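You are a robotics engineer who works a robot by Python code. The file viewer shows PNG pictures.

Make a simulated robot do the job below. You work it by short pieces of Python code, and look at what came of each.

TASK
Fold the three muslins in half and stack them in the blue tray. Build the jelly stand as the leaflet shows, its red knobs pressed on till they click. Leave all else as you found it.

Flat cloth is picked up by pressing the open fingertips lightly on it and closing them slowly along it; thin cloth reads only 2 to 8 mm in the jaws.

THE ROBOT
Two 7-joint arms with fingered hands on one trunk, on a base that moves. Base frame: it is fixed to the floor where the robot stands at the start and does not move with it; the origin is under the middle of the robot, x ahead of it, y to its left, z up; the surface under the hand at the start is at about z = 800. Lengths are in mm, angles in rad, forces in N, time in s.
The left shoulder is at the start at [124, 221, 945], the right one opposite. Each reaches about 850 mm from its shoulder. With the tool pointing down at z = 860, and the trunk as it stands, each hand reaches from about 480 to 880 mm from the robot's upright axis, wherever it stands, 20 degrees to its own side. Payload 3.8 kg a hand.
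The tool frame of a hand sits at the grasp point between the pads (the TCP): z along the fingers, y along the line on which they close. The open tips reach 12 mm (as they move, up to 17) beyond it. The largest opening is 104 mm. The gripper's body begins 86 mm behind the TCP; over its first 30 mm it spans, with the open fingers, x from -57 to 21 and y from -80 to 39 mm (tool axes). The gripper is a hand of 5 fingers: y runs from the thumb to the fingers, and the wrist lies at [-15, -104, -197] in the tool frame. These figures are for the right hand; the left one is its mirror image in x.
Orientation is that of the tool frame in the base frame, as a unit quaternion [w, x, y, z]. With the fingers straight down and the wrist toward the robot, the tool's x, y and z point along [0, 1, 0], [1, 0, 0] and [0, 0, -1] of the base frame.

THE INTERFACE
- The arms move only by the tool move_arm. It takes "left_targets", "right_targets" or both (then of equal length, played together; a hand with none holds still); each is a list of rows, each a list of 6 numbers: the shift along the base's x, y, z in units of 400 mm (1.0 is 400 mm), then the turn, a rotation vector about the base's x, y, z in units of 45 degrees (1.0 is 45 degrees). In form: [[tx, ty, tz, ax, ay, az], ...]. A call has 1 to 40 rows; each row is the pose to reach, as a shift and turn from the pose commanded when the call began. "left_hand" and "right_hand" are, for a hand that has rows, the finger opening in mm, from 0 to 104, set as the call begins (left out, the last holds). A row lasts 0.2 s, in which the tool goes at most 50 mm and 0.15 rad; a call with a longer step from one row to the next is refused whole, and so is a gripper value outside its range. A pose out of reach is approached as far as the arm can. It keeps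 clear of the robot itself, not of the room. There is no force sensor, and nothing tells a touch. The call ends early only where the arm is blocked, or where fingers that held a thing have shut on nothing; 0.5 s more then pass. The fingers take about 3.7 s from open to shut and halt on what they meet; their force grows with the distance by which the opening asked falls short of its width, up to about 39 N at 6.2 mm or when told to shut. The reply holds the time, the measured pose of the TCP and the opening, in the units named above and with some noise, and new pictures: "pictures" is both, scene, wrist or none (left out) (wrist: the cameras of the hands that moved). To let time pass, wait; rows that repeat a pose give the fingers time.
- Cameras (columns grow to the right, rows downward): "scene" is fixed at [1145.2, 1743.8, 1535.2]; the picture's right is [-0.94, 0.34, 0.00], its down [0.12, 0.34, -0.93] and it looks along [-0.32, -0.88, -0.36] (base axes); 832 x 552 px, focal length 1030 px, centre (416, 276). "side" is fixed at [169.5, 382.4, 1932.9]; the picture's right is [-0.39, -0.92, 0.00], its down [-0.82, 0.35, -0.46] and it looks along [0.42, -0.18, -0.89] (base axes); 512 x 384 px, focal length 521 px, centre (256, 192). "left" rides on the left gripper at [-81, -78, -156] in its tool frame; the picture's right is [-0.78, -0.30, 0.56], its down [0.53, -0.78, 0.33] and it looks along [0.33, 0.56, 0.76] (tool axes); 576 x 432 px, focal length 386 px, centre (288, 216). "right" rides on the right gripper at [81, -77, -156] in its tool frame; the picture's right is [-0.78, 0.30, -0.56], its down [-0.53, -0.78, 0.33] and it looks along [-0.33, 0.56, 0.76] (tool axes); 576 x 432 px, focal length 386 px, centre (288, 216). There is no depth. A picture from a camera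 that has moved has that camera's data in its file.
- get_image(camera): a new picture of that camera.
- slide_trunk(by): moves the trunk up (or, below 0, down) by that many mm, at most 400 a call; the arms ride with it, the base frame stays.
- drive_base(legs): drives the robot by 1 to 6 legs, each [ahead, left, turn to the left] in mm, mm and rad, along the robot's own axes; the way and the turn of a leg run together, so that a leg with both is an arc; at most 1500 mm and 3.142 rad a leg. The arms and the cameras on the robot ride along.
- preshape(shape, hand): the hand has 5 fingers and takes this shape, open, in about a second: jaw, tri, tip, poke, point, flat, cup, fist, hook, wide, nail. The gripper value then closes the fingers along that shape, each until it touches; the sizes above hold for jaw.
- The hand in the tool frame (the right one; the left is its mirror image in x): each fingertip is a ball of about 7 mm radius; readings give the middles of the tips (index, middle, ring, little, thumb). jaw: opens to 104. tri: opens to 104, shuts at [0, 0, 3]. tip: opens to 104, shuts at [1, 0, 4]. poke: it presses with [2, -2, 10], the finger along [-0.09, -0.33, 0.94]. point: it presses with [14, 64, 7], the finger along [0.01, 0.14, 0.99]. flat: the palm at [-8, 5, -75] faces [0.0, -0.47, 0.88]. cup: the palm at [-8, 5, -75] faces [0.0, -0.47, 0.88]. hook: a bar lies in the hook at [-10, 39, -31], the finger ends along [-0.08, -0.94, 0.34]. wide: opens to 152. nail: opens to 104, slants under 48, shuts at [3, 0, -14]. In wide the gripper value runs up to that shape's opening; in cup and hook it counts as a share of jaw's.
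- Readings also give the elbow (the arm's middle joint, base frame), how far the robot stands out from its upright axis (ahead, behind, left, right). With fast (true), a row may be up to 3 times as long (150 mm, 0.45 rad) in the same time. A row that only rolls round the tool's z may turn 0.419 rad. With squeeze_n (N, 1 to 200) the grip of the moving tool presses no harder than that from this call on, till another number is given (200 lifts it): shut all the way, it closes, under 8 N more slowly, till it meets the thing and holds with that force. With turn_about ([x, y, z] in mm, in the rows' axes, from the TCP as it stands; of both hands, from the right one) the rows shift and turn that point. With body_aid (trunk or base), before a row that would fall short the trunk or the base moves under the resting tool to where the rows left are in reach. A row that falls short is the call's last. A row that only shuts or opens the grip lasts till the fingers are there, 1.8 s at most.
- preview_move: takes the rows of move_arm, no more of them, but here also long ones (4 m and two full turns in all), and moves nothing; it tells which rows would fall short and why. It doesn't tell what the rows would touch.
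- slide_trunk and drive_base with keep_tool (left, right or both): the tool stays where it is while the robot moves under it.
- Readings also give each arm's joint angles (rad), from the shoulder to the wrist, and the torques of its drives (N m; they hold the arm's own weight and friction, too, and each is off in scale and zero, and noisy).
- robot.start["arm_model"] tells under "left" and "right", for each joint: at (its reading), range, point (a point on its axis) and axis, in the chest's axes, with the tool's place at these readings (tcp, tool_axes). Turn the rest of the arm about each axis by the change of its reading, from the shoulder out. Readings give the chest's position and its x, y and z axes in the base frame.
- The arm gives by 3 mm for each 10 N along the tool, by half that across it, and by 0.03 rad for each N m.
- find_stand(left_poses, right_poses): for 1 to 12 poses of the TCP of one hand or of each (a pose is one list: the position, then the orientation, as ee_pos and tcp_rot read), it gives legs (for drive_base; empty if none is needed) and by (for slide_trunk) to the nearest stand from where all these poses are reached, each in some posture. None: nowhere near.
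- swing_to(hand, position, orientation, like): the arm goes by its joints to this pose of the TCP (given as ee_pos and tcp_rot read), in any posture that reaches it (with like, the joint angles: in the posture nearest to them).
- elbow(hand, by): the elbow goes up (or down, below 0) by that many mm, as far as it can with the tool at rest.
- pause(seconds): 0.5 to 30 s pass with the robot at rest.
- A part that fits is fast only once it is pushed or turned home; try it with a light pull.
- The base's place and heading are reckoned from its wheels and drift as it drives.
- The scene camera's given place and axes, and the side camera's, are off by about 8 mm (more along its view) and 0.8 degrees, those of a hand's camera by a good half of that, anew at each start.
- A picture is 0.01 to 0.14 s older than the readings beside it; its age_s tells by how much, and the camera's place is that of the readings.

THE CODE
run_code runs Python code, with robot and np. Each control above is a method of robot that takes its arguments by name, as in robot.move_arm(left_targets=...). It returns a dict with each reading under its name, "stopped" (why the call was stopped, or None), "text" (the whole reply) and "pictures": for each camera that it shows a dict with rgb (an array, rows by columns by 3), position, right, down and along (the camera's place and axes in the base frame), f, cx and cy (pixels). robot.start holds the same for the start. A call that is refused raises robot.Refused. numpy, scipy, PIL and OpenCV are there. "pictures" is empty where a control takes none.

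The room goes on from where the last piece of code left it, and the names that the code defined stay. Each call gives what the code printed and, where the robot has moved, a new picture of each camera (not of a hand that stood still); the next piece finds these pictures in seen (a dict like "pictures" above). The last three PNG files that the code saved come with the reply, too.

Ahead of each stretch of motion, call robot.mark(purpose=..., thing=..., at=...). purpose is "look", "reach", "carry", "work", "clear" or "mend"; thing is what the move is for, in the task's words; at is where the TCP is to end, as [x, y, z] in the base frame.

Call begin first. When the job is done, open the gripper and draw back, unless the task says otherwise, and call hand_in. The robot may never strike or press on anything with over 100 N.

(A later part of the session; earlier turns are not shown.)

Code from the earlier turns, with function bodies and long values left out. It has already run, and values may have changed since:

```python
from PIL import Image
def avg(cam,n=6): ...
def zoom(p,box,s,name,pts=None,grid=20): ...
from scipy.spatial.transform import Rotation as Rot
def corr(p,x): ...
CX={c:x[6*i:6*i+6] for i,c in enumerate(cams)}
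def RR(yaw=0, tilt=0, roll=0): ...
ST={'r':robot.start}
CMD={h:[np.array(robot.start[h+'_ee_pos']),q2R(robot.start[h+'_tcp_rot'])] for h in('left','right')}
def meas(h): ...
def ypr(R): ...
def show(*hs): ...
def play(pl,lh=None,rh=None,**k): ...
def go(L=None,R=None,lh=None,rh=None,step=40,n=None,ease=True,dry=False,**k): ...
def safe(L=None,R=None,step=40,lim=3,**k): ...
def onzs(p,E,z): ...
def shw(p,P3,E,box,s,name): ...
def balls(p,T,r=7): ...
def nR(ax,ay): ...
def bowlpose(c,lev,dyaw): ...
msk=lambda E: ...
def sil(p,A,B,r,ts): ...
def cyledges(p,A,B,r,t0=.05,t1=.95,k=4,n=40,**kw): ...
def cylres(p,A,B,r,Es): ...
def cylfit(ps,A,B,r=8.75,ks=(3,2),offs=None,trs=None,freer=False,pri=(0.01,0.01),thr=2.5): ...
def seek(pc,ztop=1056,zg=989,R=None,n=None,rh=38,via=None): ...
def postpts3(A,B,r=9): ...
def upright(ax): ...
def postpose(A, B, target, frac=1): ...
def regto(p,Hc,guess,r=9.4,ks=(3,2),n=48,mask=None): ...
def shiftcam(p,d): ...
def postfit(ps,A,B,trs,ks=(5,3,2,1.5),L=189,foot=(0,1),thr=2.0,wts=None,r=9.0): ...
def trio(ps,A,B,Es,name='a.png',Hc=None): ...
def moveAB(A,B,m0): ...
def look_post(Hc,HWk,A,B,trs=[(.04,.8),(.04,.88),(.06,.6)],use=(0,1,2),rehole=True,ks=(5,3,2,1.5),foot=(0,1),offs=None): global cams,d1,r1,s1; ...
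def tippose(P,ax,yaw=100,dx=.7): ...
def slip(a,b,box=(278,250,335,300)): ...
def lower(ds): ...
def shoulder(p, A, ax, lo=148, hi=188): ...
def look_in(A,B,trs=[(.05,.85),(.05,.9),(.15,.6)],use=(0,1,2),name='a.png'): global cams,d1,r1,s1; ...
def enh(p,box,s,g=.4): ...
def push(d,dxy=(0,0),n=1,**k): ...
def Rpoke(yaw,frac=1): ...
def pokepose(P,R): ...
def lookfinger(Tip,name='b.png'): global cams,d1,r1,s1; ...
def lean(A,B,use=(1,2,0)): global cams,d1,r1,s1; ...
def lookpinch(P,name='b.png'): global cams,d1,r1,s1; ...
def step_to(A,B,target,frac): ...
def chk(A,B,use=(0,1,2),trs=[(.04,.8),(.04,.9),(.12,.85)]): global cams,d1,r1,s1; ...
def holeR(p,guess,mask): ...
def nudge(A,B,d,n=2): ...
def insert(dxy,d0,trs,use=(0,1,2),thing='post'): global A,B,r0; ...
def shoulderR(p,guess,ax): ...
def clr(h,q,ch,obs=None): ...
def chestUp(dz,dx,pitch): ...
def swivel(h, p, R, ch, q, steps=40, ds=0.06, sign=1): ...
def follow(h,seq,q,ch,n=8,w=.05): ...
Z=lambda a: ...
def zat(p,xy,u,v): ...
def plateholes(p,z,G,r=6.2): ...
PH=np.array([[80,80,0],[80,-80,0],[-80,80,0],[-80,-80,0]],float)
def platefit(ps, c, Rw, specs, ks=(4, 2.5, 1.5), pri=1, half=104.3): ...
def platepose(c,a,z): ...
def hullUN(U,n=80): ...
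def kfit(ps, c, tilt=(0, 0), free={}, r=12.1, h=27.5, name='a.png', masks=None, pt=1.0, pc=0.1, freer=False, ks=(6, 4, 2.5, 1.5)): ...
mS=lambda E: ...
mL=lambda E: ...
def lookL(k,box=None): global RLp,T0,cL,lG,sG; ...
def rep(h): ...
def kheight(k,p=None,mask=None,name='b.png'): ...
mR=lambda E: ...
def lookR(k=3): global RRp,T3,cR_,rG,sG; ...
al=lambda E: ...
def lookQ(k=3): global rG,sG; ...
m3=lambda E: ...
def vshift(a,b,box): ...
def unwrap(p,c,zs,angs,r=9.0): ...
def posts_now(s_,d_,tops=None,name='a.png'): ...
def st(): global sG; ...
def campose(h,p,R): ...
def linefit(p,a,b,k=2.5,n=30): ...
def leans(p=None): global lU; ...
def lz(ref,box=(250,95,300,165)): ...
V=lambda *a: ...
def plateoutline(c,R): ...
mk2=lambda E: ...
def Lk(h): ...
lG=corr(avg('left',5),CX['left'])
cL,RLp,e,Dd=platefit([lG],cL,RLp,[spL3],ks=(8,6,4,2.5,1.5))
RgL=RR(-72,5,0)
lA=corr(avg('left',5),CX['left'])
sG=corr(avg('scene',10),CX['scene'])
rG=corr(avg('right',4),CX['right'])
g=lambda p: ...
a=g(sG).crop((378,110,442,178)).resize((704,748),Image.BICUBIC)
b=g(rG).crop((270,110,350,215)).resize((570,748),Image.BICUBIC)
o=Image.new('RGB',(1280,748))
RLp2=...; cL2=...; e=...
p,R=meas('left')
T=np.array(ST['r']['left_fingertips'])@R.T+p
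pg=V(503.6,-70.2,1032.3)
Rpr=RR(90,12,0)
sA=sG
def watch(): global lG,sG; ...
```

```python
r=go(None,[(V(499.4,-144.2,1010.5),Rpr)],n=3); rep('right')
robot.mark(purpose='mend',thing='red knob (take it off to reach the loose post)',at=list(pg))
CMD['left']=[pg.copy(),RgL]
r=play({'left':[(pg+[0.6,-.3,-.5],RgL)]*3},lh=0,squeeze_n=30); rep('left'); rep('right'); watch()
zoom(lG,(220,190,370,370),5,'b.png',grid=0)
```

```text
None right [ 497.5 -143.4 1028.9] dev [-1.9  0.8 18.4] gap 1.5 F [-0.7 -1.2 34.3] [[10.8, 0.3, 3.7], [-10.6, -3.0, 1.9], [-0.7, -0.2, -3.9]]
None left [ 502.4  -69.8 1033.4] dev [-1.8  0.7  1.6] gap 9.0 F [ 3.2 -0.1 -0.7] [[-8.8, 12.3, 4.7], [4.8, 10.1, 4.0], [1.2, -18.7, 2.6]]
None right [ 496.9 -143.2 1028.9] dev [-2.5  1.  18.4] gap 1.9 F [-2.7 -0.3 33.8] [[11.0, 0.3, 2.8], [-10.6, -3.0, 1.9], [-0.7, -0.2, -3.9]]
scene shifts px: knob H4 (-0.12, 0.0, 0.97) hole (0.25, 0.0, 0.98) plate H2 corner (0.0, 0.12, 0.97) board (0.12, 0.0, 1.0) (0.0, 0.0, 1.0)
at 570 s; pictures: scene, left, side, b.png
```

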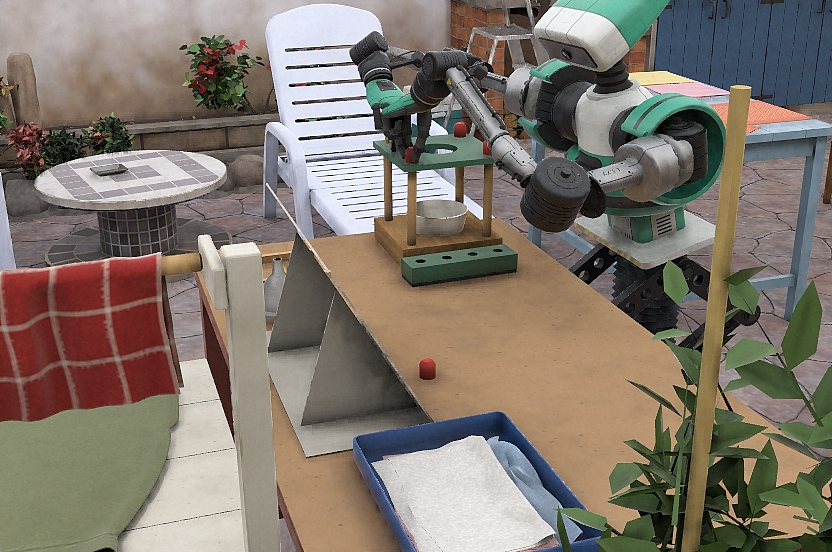

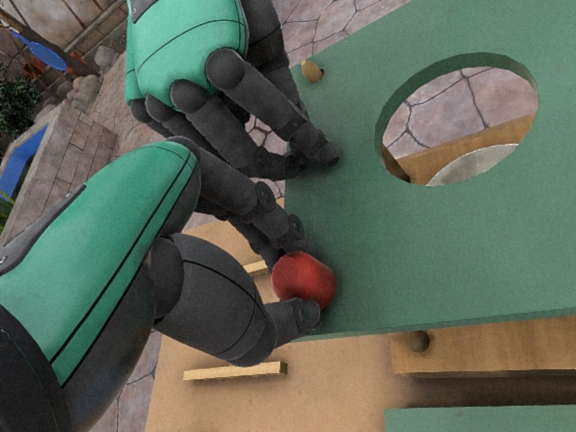

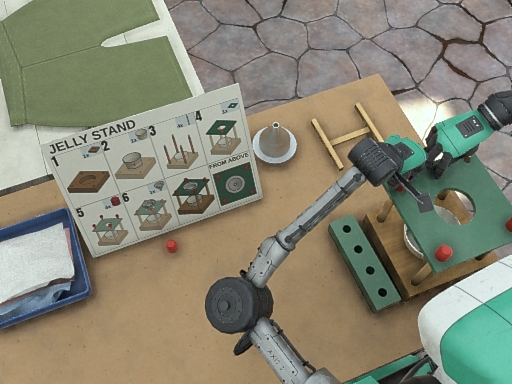

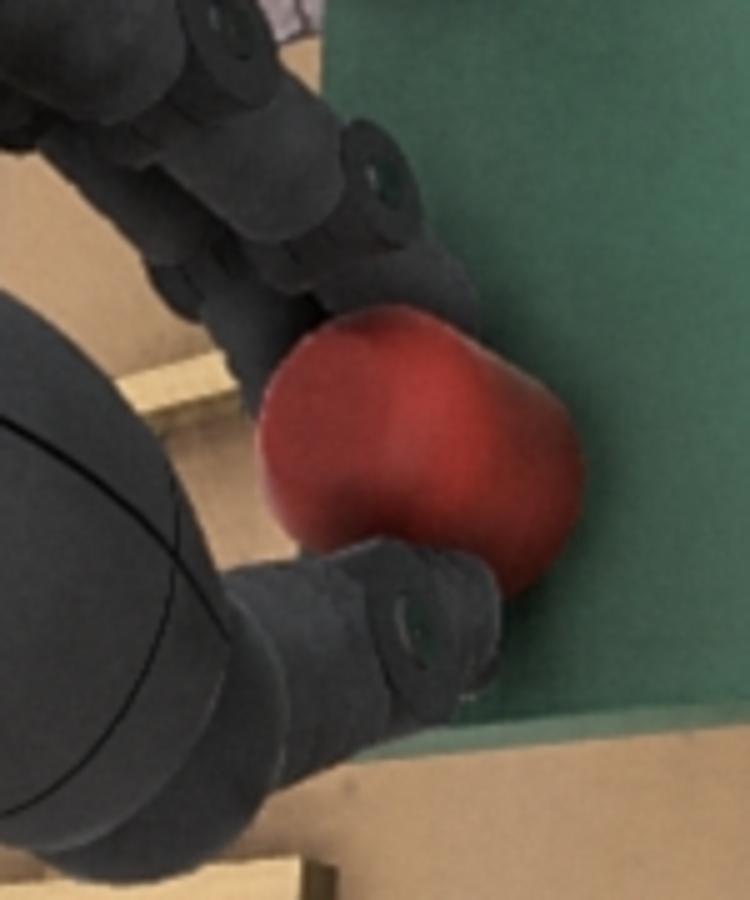

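```python
robot.mark(purpose='mend',thing='red knob (pull it off its catch)',at=[504,-70,1043])
p1=CMD['left'][0].copy(); z0=meas('left')[0][2]
for dz in (5,8,11):
    r=play({'left':[(p1+[0.2,0,dz-1.5],RgL),(p1+[0.2,0,dz],RgL)]}); dv=rep('left'); rep('right')
    if r['stopped'] or dv[2]>-1 or r['left_finger_gap']<3: break
watch(); zoom(lG,(220,190,370,370),5,'b.png',grid=0); zoom(sG,(378,110,442,178),11,'a.png',grid=0)
```

```text
None left [ 504.1  -68.3 1034.2] dev [-0.3  2.2 -2.6] gap 7.6 F [  4.    0.9 -10. ] [[-10.8, 12.9, 5.1], [9.2, 4.3, 1.3], [-0.4, -16.7, 2.0]]
None right [ 496.9 -143.7 1028.9] dev [-2.5  0.5 18.4] gap 2.1 F [-4.4 -3.6 34.5] [[11.0, 0.3, 2.8], [-10.6, -3.0, 1.9], [-0.7, -0.2, -3.9]]
None left [ 503.6  -68.6 1034.6] dev [-0.8  1.9 -5.2] gap 7.6 F [  4.1  -0.4 -16.3] [[-10.7, 13.3, 4.9], [8.5, 5.2, 1.2], [-0.4, -16.7, 2.0]]
None right [ 497.4 -143.9 1028.9] dev [-2.   0.3 18.4] gap 2.1 F [-4.9 -3.7 34.3] [[11.0, 0.3, 2.8], [-10.6, -3.0, 1.9], [-0.7, -0.2, -3.9]]
None left [ 504.5  -68.5 1036.1] dev [ 0.1  2.  -6.7] gap 6.7 F [  6.   -1.1 -20.2] [[-8.5, 14.4, 5.7], [7.8, 3.8, 2.0], [2.9, -15.7, 2.1]]
None right [ 497.3 -143.7 1029. ] dev [-2.1  0.5 18.5] gap 2.1 F [-6.4 -3.4 34.5] [[11.0, 0.3, 2.8], [-11.1, -3.9, 1.5], [-0.7, -0.2, -3.9]]
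scene shifts px: knob H4 (-1.75, -0.5, 0.89) hole (0.38, -0.12, 0.96) plate H2 corner (-1.12, 0.12, 0.95) board (0.12, 0.0, 0.99) (0.0, 0.0, 0.99)
at 573 s; pictures: scene, left, side, b.png, a.png
```

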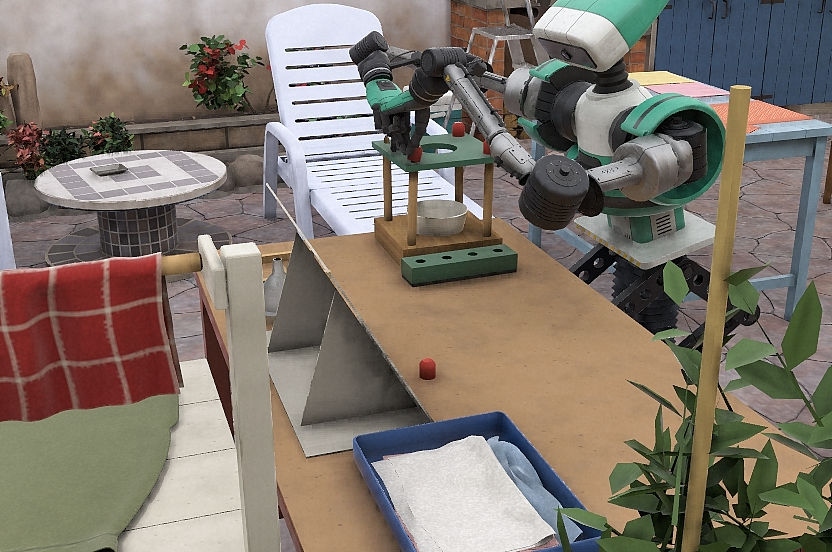

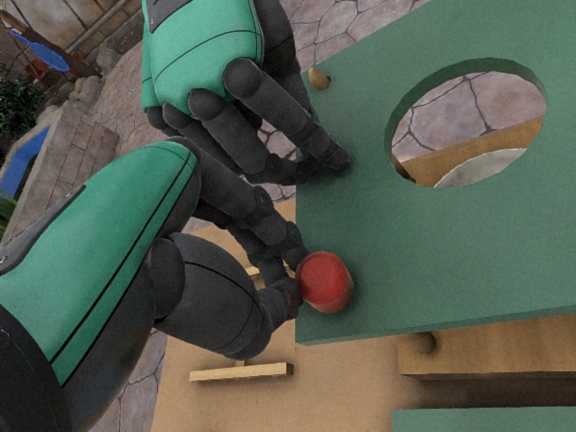

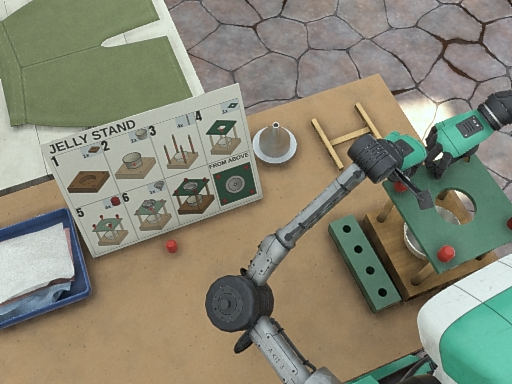

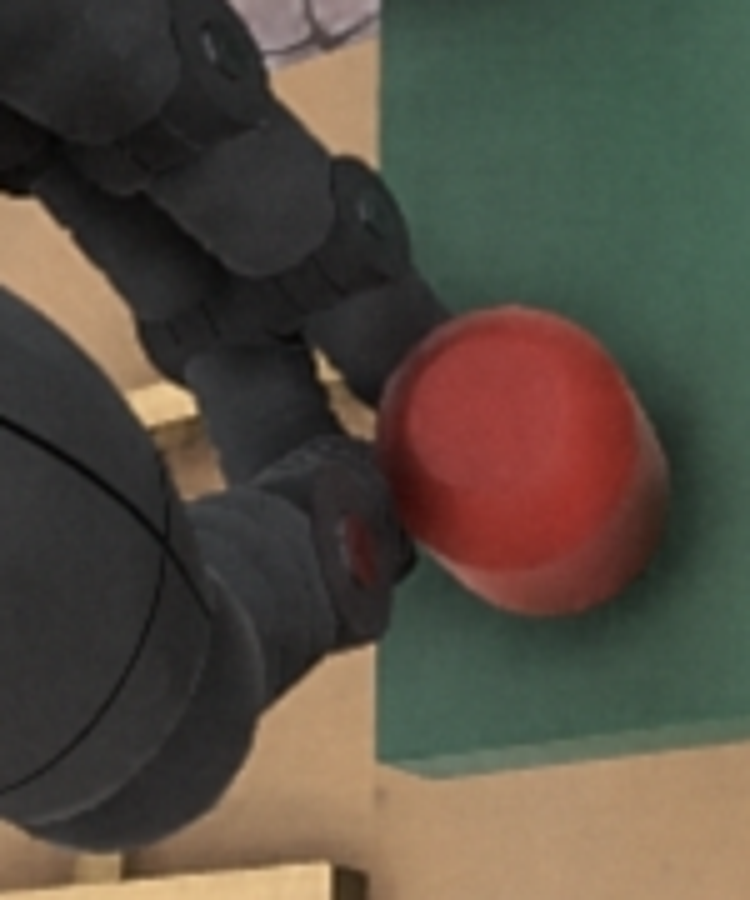

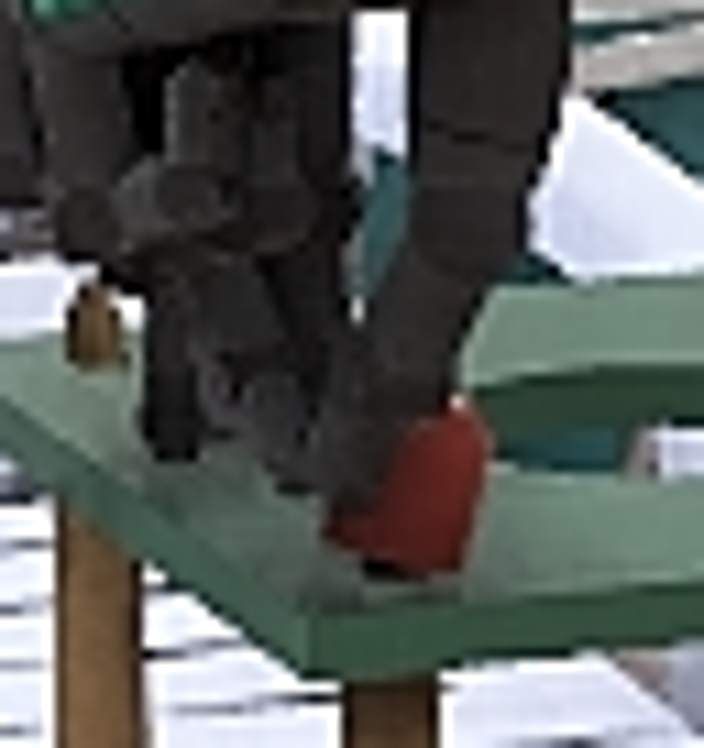

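```python
robot.mark(purpose='mend',thing='red knob',at=[505,-70,1043])
r=play({'left':[(p1+[0.8,0,10],RgL)]*4},lh=44); rep('left'); rep('right')
watch(); zoom(lG,(220,190,370,370),5,'b.png',grid=0); zoom(sG,(365,110,515,260),6,'a.png',grid=0)
```

```text
None left [ 504.4  -70.7 1042.9] dev [-0.6 -0.2  1.1] gap 44.7 F [-1.7  0.3 -0.2] [[-8.8, 29.1, 4.2], [8.2, 29.3, 3.9], [0.0, -29.6, 2.9]]
None right [ 497.6 -143.4 1029.2] dev [-1.8  0.8 18.7] gap 2.5 F [-0.3 -0.8 34. ] [[10.7, 1.1, 4.3], [-13.0, -3.2, 1.0], [-1.2, -1.1, -3.4]]
scene shifts px: knob H4 (-1.88, -0.38, 0.9) hole (0.12, -0.12, 0.98) plate H2 corner (-1.38, 0.12, 0.95) board (0.12, 0.0, 0.99) (0.0, 0.0, 0.99)
at 575 s; pictures: scene, left, side, b.png, a.png
```

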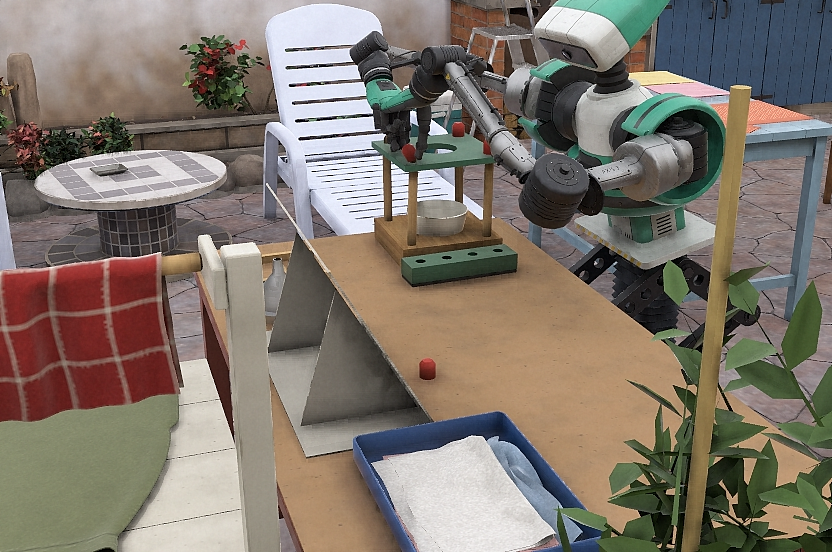

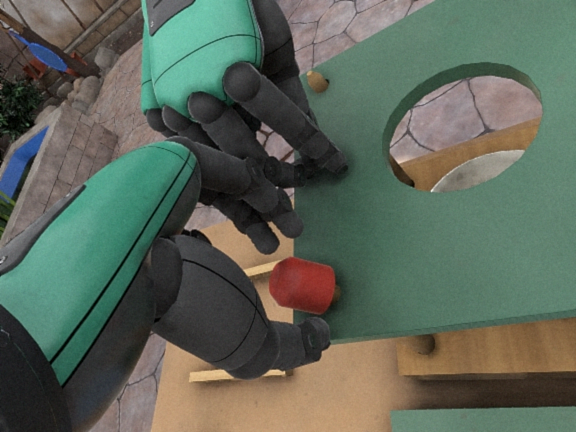

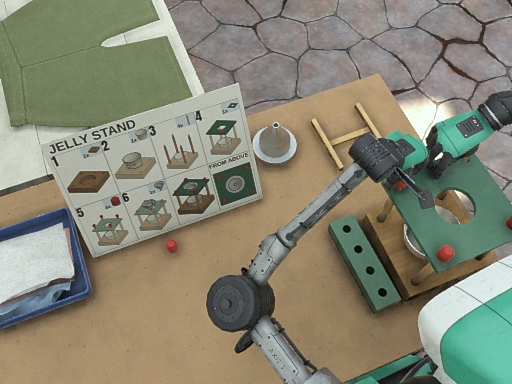

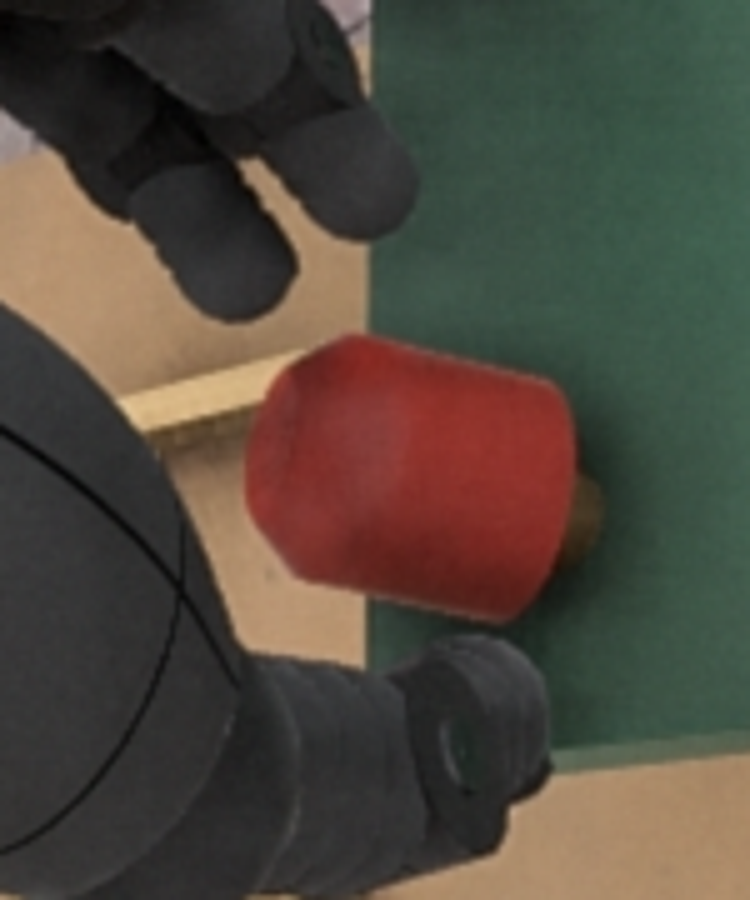

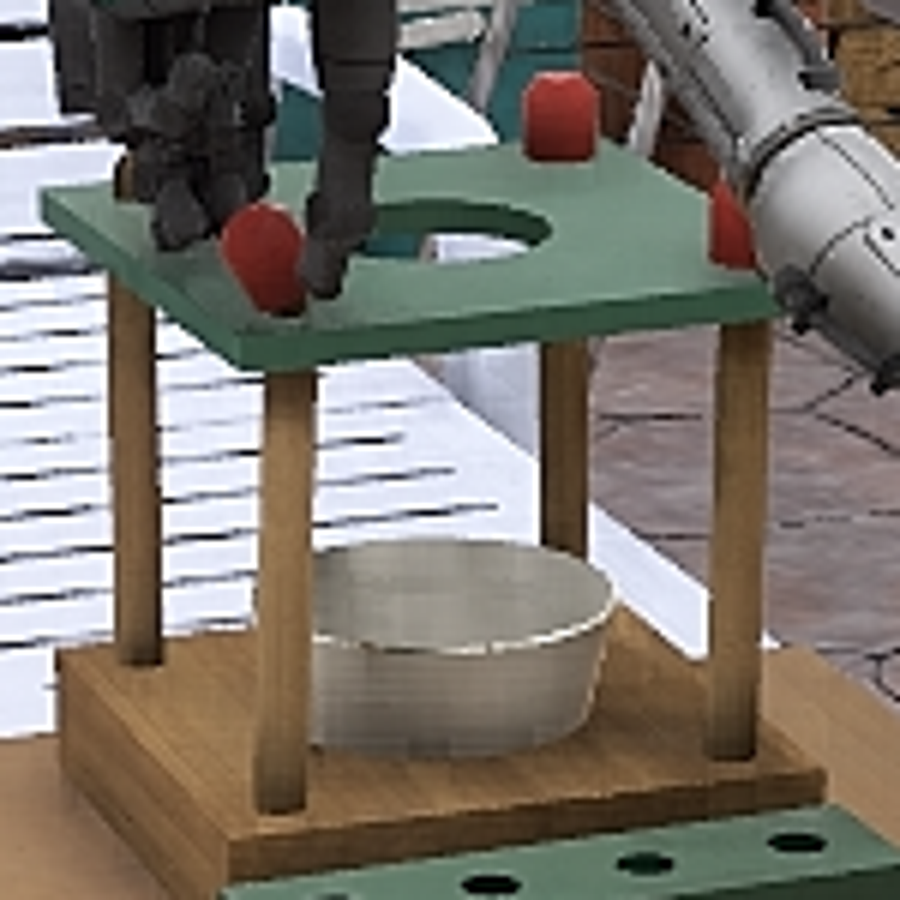

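```python
CXL0=CX['left'].copy(); raw=avg('left',10); p,R=meas('left'); T=np.array(ST['r']['left_fingertips'])@R.T+p
g=lambda p:dict(p,rgb=np.uint8(255*(p['rgb']/255.)**.6))
l_=corr(raw,CXL0); d=p-l_['position']; d/=np.linalg.norm(d); dc=np.array([d@l_['right'],d@l_['down'],d@l_['along']]); print(dc)
CX1=CXL0.copy(); CX1[:3]-=8*dc; l1=corr(raw,CX1)
a=shw(g(l1),balls(l1,T[[0,1]],7)+balls(l1,T[[4]],8.5),None,(230,190,350,370),6,'a.png')
rG=corr(avg('right',4),CX['right']); zoom(rG,(250,100,370,240),6,'b.png',grid=10)
```

```text
[0.00124925 0.15731182 0.98754819]
at 575 s; pictures: a.png, b.png
```

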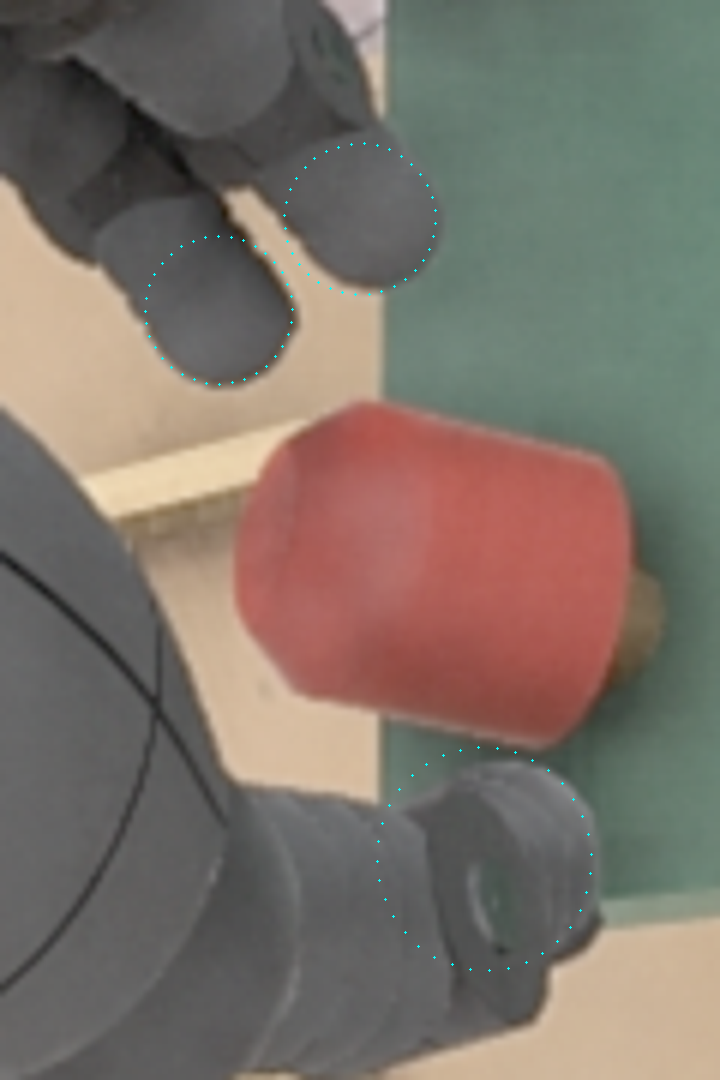

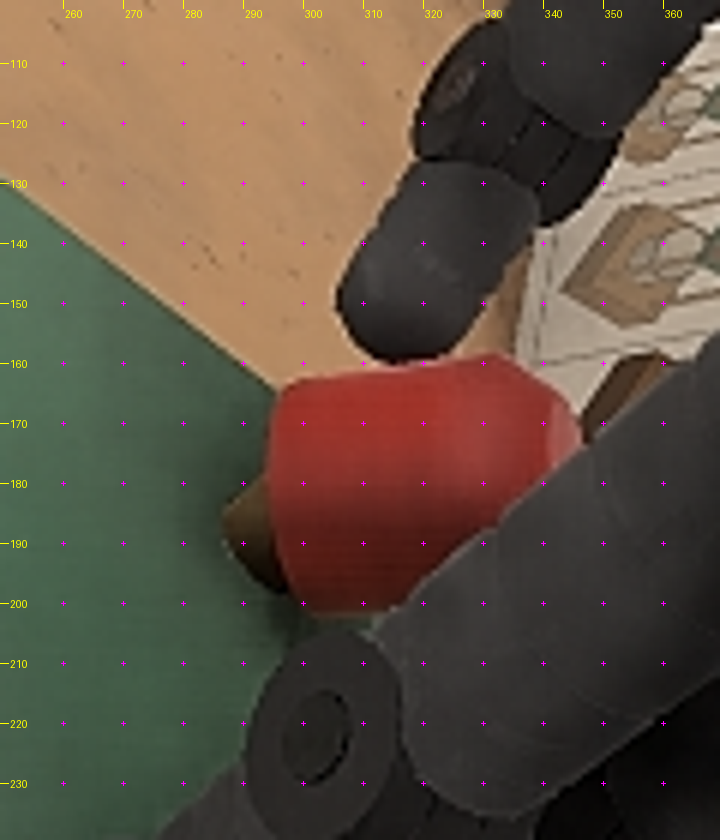

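```python
CX['left']=CX1; lG=l1
spL4=[('c',None),('e',[80,104.3,0],[-30,104.3,0]),('e',[104.3,100,0],[104.3,88,0]),('e',[104.3,45,0],[104.3,25,0]),('e',[104.3,-10,0],[104.3,-25,0]),('e',[100,-104.3,0],[30,-104.3,0])]
cL,RLp,e,Dd=platefit([lG],V(418.5,-145,1016.5),Z(-1),[spL4],ks=(8,6,4,2.5,1.5)); print(cL.round(1),Rot.from_matrix(RLp).as_euler('xyz',degrees=True).round(2),e,(cL+RLp@PH[0]).round(1))
shw(lG,plateoutline(cL,RLp),np.vstack([d[1] for d in Dd]),(230,0,576,370),2.4,'b.png');
T1=cL+RLp@PH[0]
mr=lambda E:(E[:,1]<202)&((E[:,0]-312)*0.85+(E[:,1]-203)<-2)
x,e=kfit([lG,rG],T1+[1,0,6],tilt=(.45,0),free={1:(-6,-12)},r=12.6,h=27.6,pc=.05,pt=.1,masks=[None,mr],ks=(10,8,6,4,2.5,1.5)); print(x.round(2),e)
```

```text
[ 415.5 -144.1 1019.1] [-0.27  1.44 -0.55] 0.18 [ 496.3  -64.9 1016.8]
[ 493.54  -66.78 1026.78    0.55   -0.09   12.6    27.59    7.5    -3.  ] 0.2
at 575 s; pictures: b.png, a.png
```

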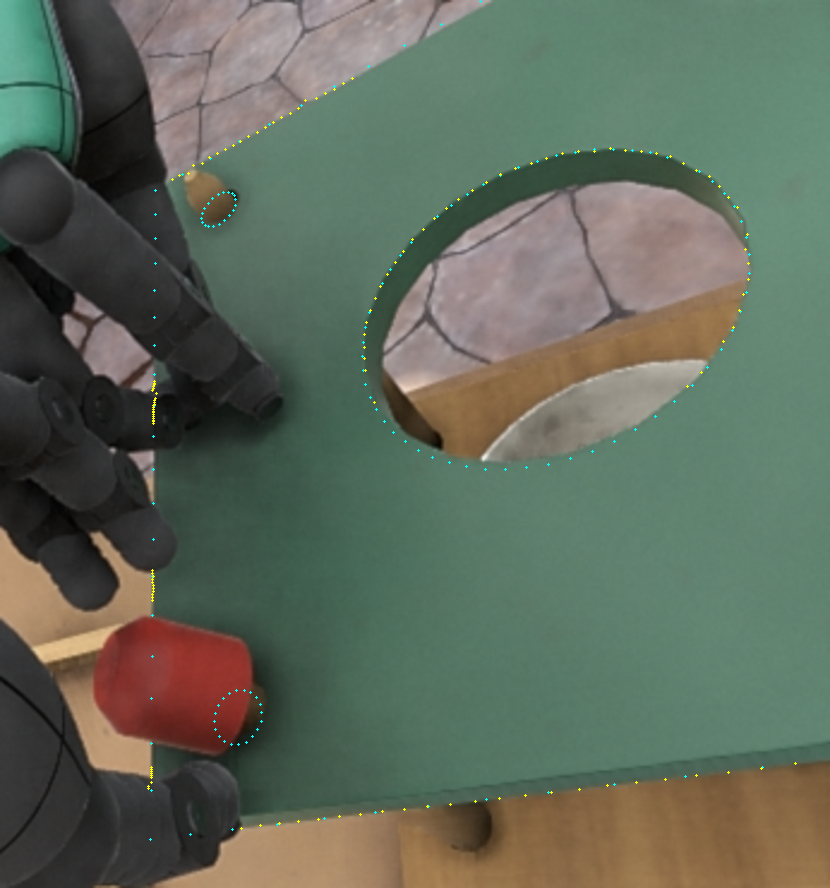

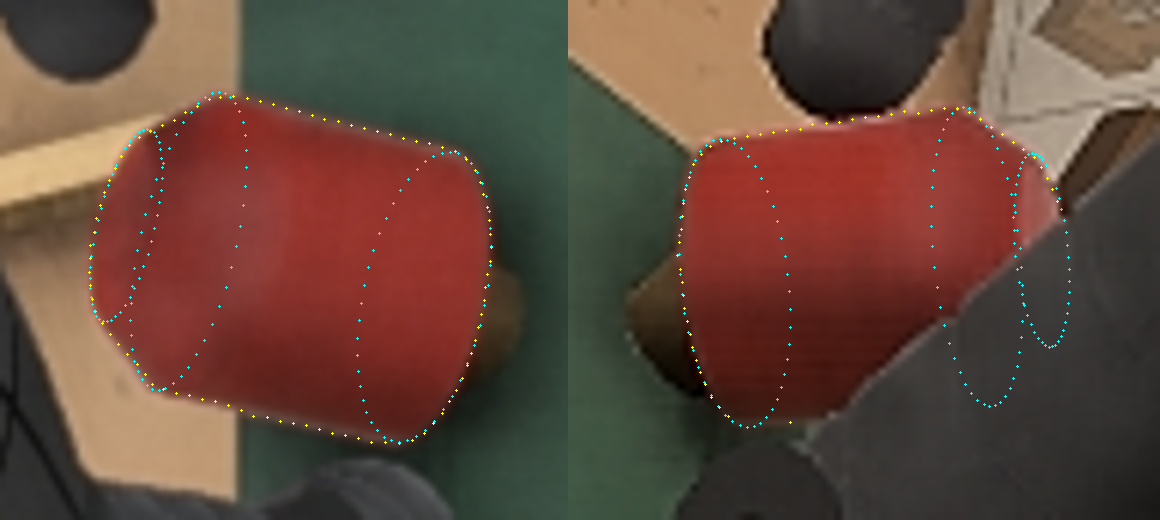

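```python
robot.mark(purpose='clear',thing='jelly stand top plate',at=[496,-146,1050])
r=go(None,[(V(496,-144,1032),Rpr),(V(495,-147,1050),Rpr)],n=5); rep('right')
Rg4=RR(100,4,0)
Rw=[(V(450,-175,1082),RR(94,8,0)),(V(339,-219,1078),Rg4)]
print(safe(None,Rw,step=35,skip=('knobs',)))
robot.mark(purpose='mend',thing='red knob (take it off to reach the loose post)',at=[339,-219,1078])
r=go(None,Rw,step=35,rh=42); show('right')
watch(); rG=corr(avg('right',4),CX['right'])
spL4=[('c',None),('e',[80,104.3,0],[-30,104.3,0]),('e',[80,104.3,-12],[-30,104.3,-12]),('e',[104.3,100,0],[104.3,88,0]),('e',[104.3,45,0],[104.3,25,0]),('e',[104.3,-10,0],[104.3,-100,0]),('e',[100,-104.3,0],[30,-104.3,0]),('h',1)]
cL,RLp,e,Dd=platefit([lG],V(416.5,-145,1016.5),Z(-1),[spL4[:1]+spL4[3:]],ks=(8,6,4,2.5,1.5)); print(cL.round(1),Rot.from_matrix(RLp).as_euler('xyz',degrees=True).round(2),e,(cL+RLp@PH[0]).round(1))
shw(lG,plateoutline(cL,RLp),np.vstack([d[1] for d in Dd]),(230,0,576,370),2.4,'b.png');
```

```text
None right [ 494.9 -147.8 1050.6] dev [-0.1 -0.8  0.6] gap 3.8 F [-1.1 -2.4  0.3] [[9.8, 3.2, 3.6], [-10.8, 5.3, 5.5], [-3.1, -12.1, 0.8]]
clear {'LR': (37, 'palm_i', 'palm_i', 0)} ikerr {'right': np.float64(0.0)} {'right': array([ 2.16,  1.56, -1.27,  2.15,  2.58, -1.67, -0.84])}
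True
right [ 338.7 -219.6 1078.1] ypr [100.    4.   -0.3] gap 42.2 dev [-0.3 -0.6  0.1] q [2.173, 1.564, -1.283, 2.15, 2.576, -1.669, -0.845] tq [5.11, -2.86, 5.32, -2.41, 0.65, 0.44, -0.18] elbow [144.1, -490.8, 1090.8]
base [39.7, 20.1, 0.001] chest [77.9, 21.3, 1081.0] t 577.8
scene shifts px: knob H4 (-1.62, -0.38, 0.87) hole (0.25, -0.12, 0.98) plate H2 corner (-1.25, 0.12, 0.95) board (0.12, 0.0, 0.99) (0.0, 0.0, 0.99)
[ 414.9 -146.1 1016.9] [ 0.36  0.07 -0.2 ] 0.19 [ 495.2  -66.4 1017.3]
at 578 s; pictures: scene, right, side, b.png
```

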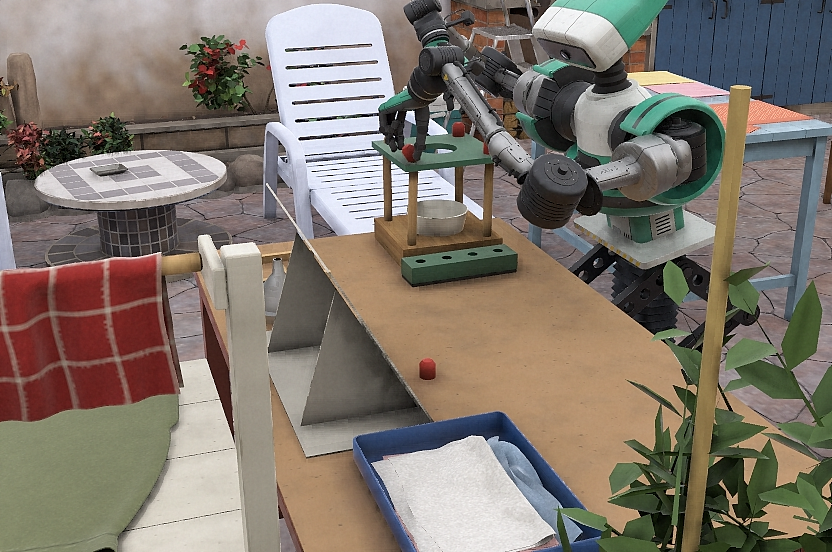

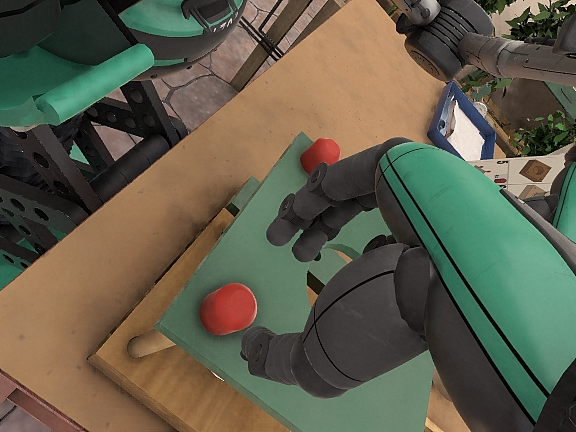

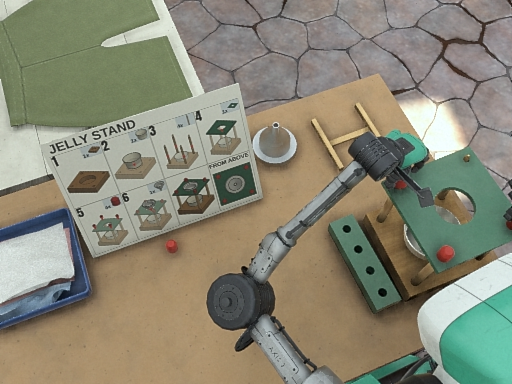

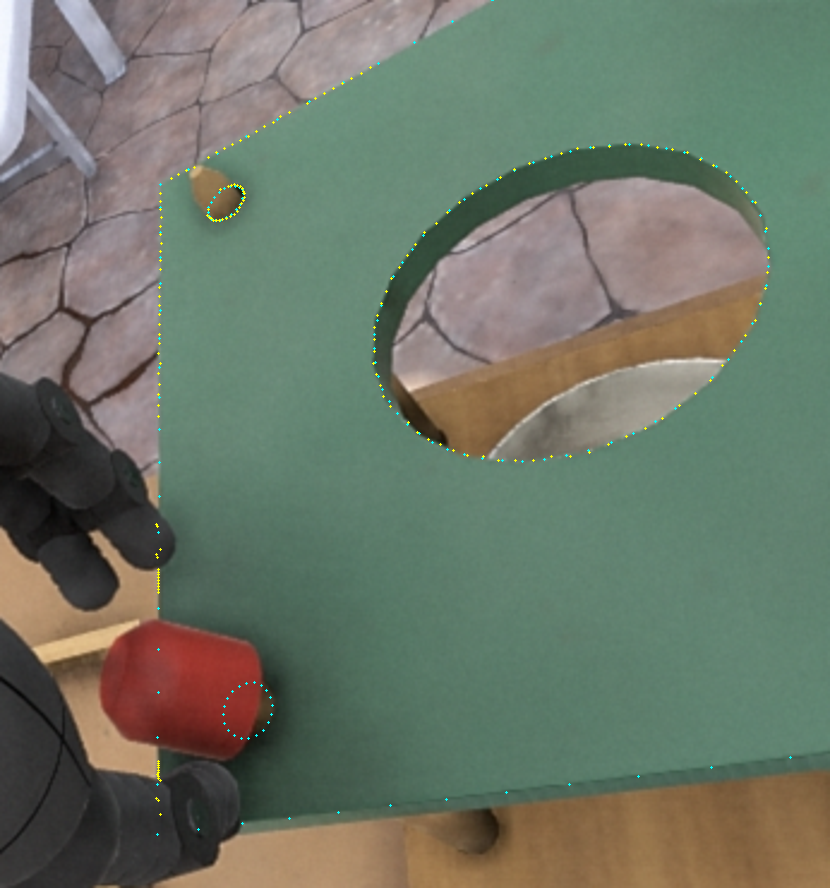

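```python
T1=cL+RLp@PH[0]
x,e=kfit([lG,sG],T1+[-1,0,7],tilt=(.5,-.1),free={1:(0,0)},r=12.6,h=27.6,pc=.05,pt=.1,masks=[None,lambda E:(E[:,0]<412)|(E[:,1]<147)],ks=(8,6,4,2.5,1.5)); print(x.round(2),e)
x,e=kfit([lG],x[:3],tilt=x[3:5],r=12.9,h=28,pc=.05,pt=.1,ks=(3,2.5,1.5),name=None); print(x.round(2),e)
zoom(sG,(385,125,435,178),12,'b.png',grid=0)
```

```text
[ 492.57  -65.37 1027.63    0.58   -0.1    12.6    27.6    -4.62    3.48] 0.14
[ 494.72  -66.71 1024.16    0.57   -0.1    12.9    28.  ] 0.18
at 578 s; pictures: a.png, b.png
```

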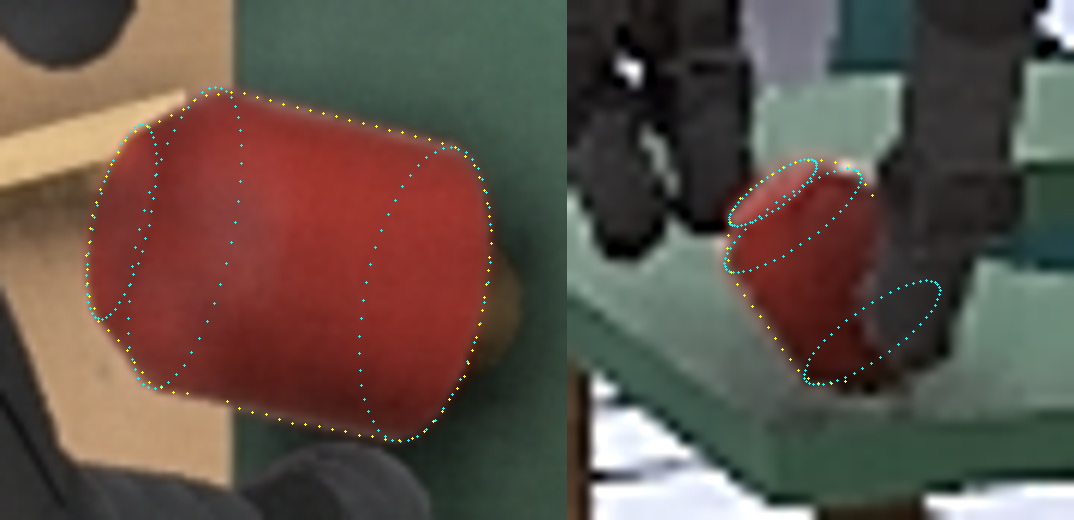

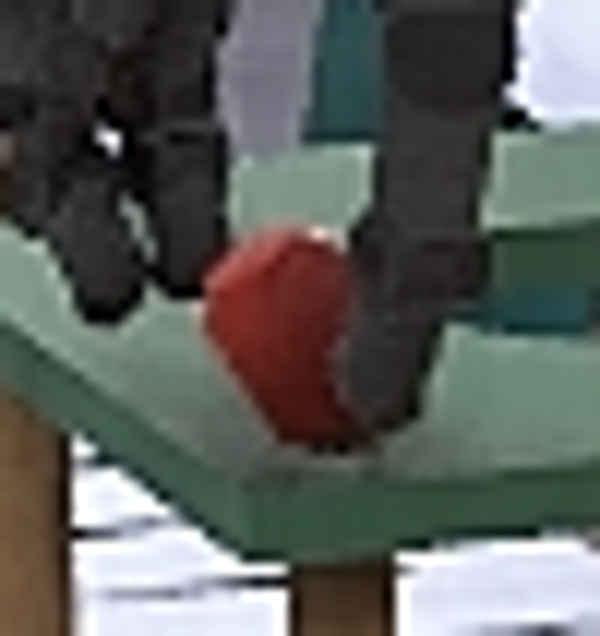

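```python
Kb=x[:3].copy(); Rkn=nR(-x[4],x[3]); axk=Rkn[:,2]; print(axk)
Rg=Rkn@RR(-88,0,0); pg=Kb+axk*17.5-Rg@V(0.3,-1.2,0)
print(pg,ypr(Rg))
pm=meas('left')[0]; bias=pm-CMD['left'][0]; print(bias)
Lw=[(pg-bias*.7,Rg)]
print(safe(Lw,None,step=20,skip=('knobs',)))
```

```text
[ 0.53726897 -0.09038956  0.83855339]
[ 503.87284686  -69.50429117 1038.86114194] [-89.8  -6.3 -32.5]
[ 2.1 -1.3 -0.4]
clear {} ikerr {'left': np.float64(0.0)} {'left': array([ 1.79,  0.06, -1.07,  1.03,  2.02, -1.74, -0.23])}
True
at 578 s; pictures: scene, side
```

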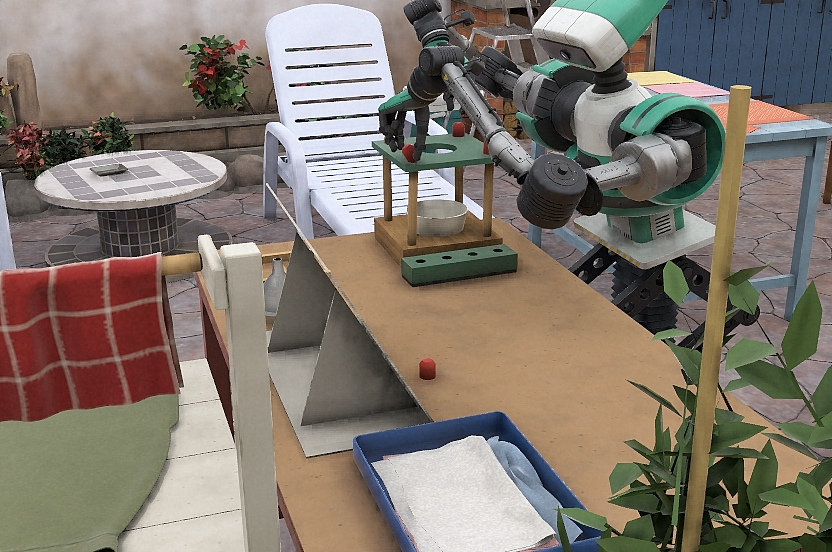

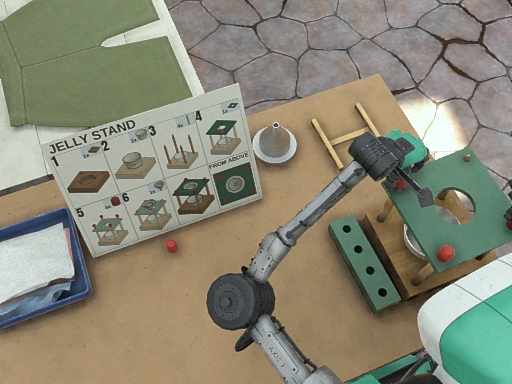

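```python
robot.mark(purpose='mend',thing='red knob (set it upright)',at=list(pg))
r=go([(pg,Rg)],step=25,lh=38); show('left')
lG=corr(avg('left',6),CX['left']); pm,Rm=meas('left')
x,e=kfit([lG],Kb,tilt=x[3:5],r=12.9,h=28,pc=.05,pt=.1,ks=(8,6,4,2.5,1.5)); print(x.round(2),e)
a_=nR(-x[4],x[3])[:,2]; print('knob at 13 mm in tool',(Rm.T@(x[:3]+13*a_-pm)).round(1),'axis',(Rm.T@a_).round(2))
```

```text
left [ 503.5  -69.5 1039.8] ypr [-89.7  -5.9 -32.4] gap 37.4 dev [-0.4  0.   0.9] q [1.773, 0.056, -1.035, 1.026, 1.988, -1.751, -0.222] tq [14.2, -0.18, 9.85, 2.45, 0.92, 0.19, 0.01] elbow [408.9, 234.9, 1079.1]
base [39.7, 20.1, 0.001] chest [77.9, 21.4, 1081.4] t 581.0
[ 494.66  -68.44 1022.53   -0.16   -0.2    12.9    28.  ] 0.08
knob at 13 mm in tool [-6.8  1.9  9.7] axis [-0.66  0.09 -0.74]
at 581 s; pictures: scene, left, side, a.png
```

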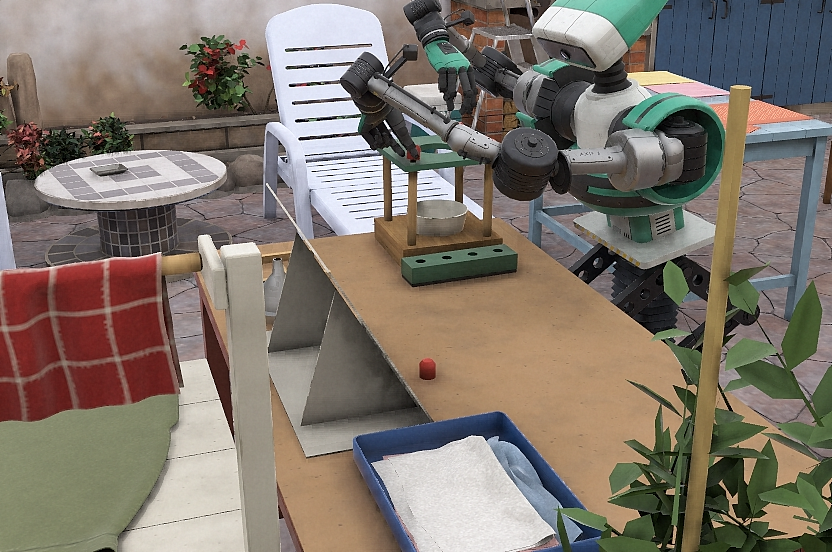

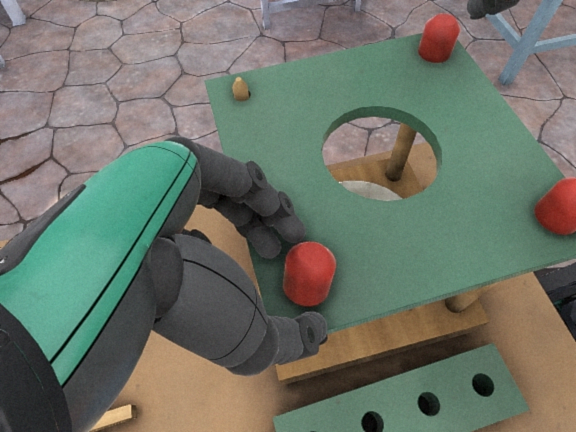

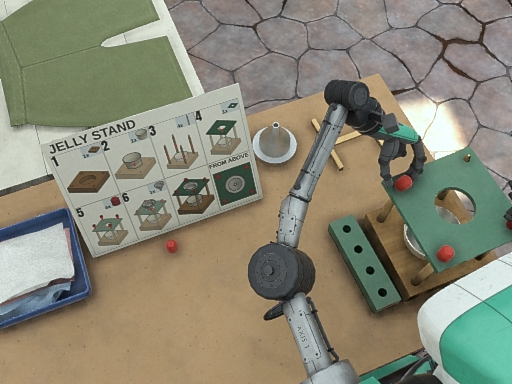

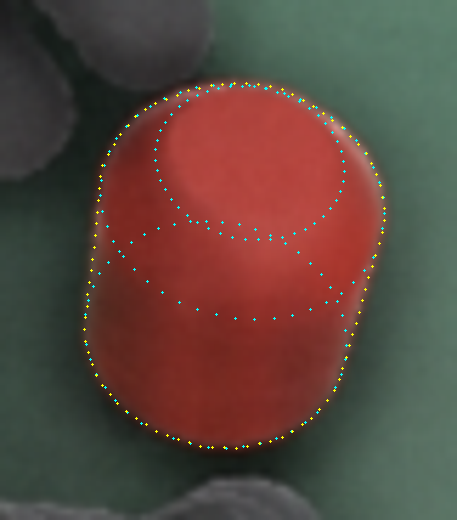

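```python
lG=corr(avg('left',6),CX['left']); sG=corr(avg('scene',8),CX['scene']); rG=corr(avg('right',4),CX['right'])
x,e=kfit([lG],x[:3],tilt=x[3:5],r=12.9,h=28,pc=.05,pt=.1,ks=(6,4,2.5,1.5),name=None); print(x.round(2),e)
spL5=[('c',None),('e',[80,104.3,0],[-60,104.3,0]),('e',[80,104.3,-12],[-60,104.3,-12]),('e',[104.3,-20,0],[104.3,-100,0]),('e',[100,-104.3,0],[-50,-104.3,0]),('e',[-104.3,-90,0],[-104.3,40,0]),('h',1)]
cL,RLp,e,Dd=platefit([lG],cL,RLp,[spL5],ks=(5,4,2.5,1.5)); print(cL.round(1),Rot.from_matrix(RLp).as_euler('xyz',degrees=True).round(2),e,(cL+RLp@PH[0]).round(1))
shw(lG,plateoutline(cL,RLp),np.vstack([d[1] for d in Dd]),(180,0,576,370),2.4,'b.png');
zoom(sG,(385,110,510,178),10,'a.png',grid=0)
```

```text
[ 494.64  -68.43 1022.47   -0.16   -0.2    12.9    28.  ] 0.08
[ 414.7 -145.9 1017.3] [ 0.47 -0.14 -0.96] 0.18 [ 496.1  -67.3 1018.1]
at 581 s; pictures: b.png, a.png
```

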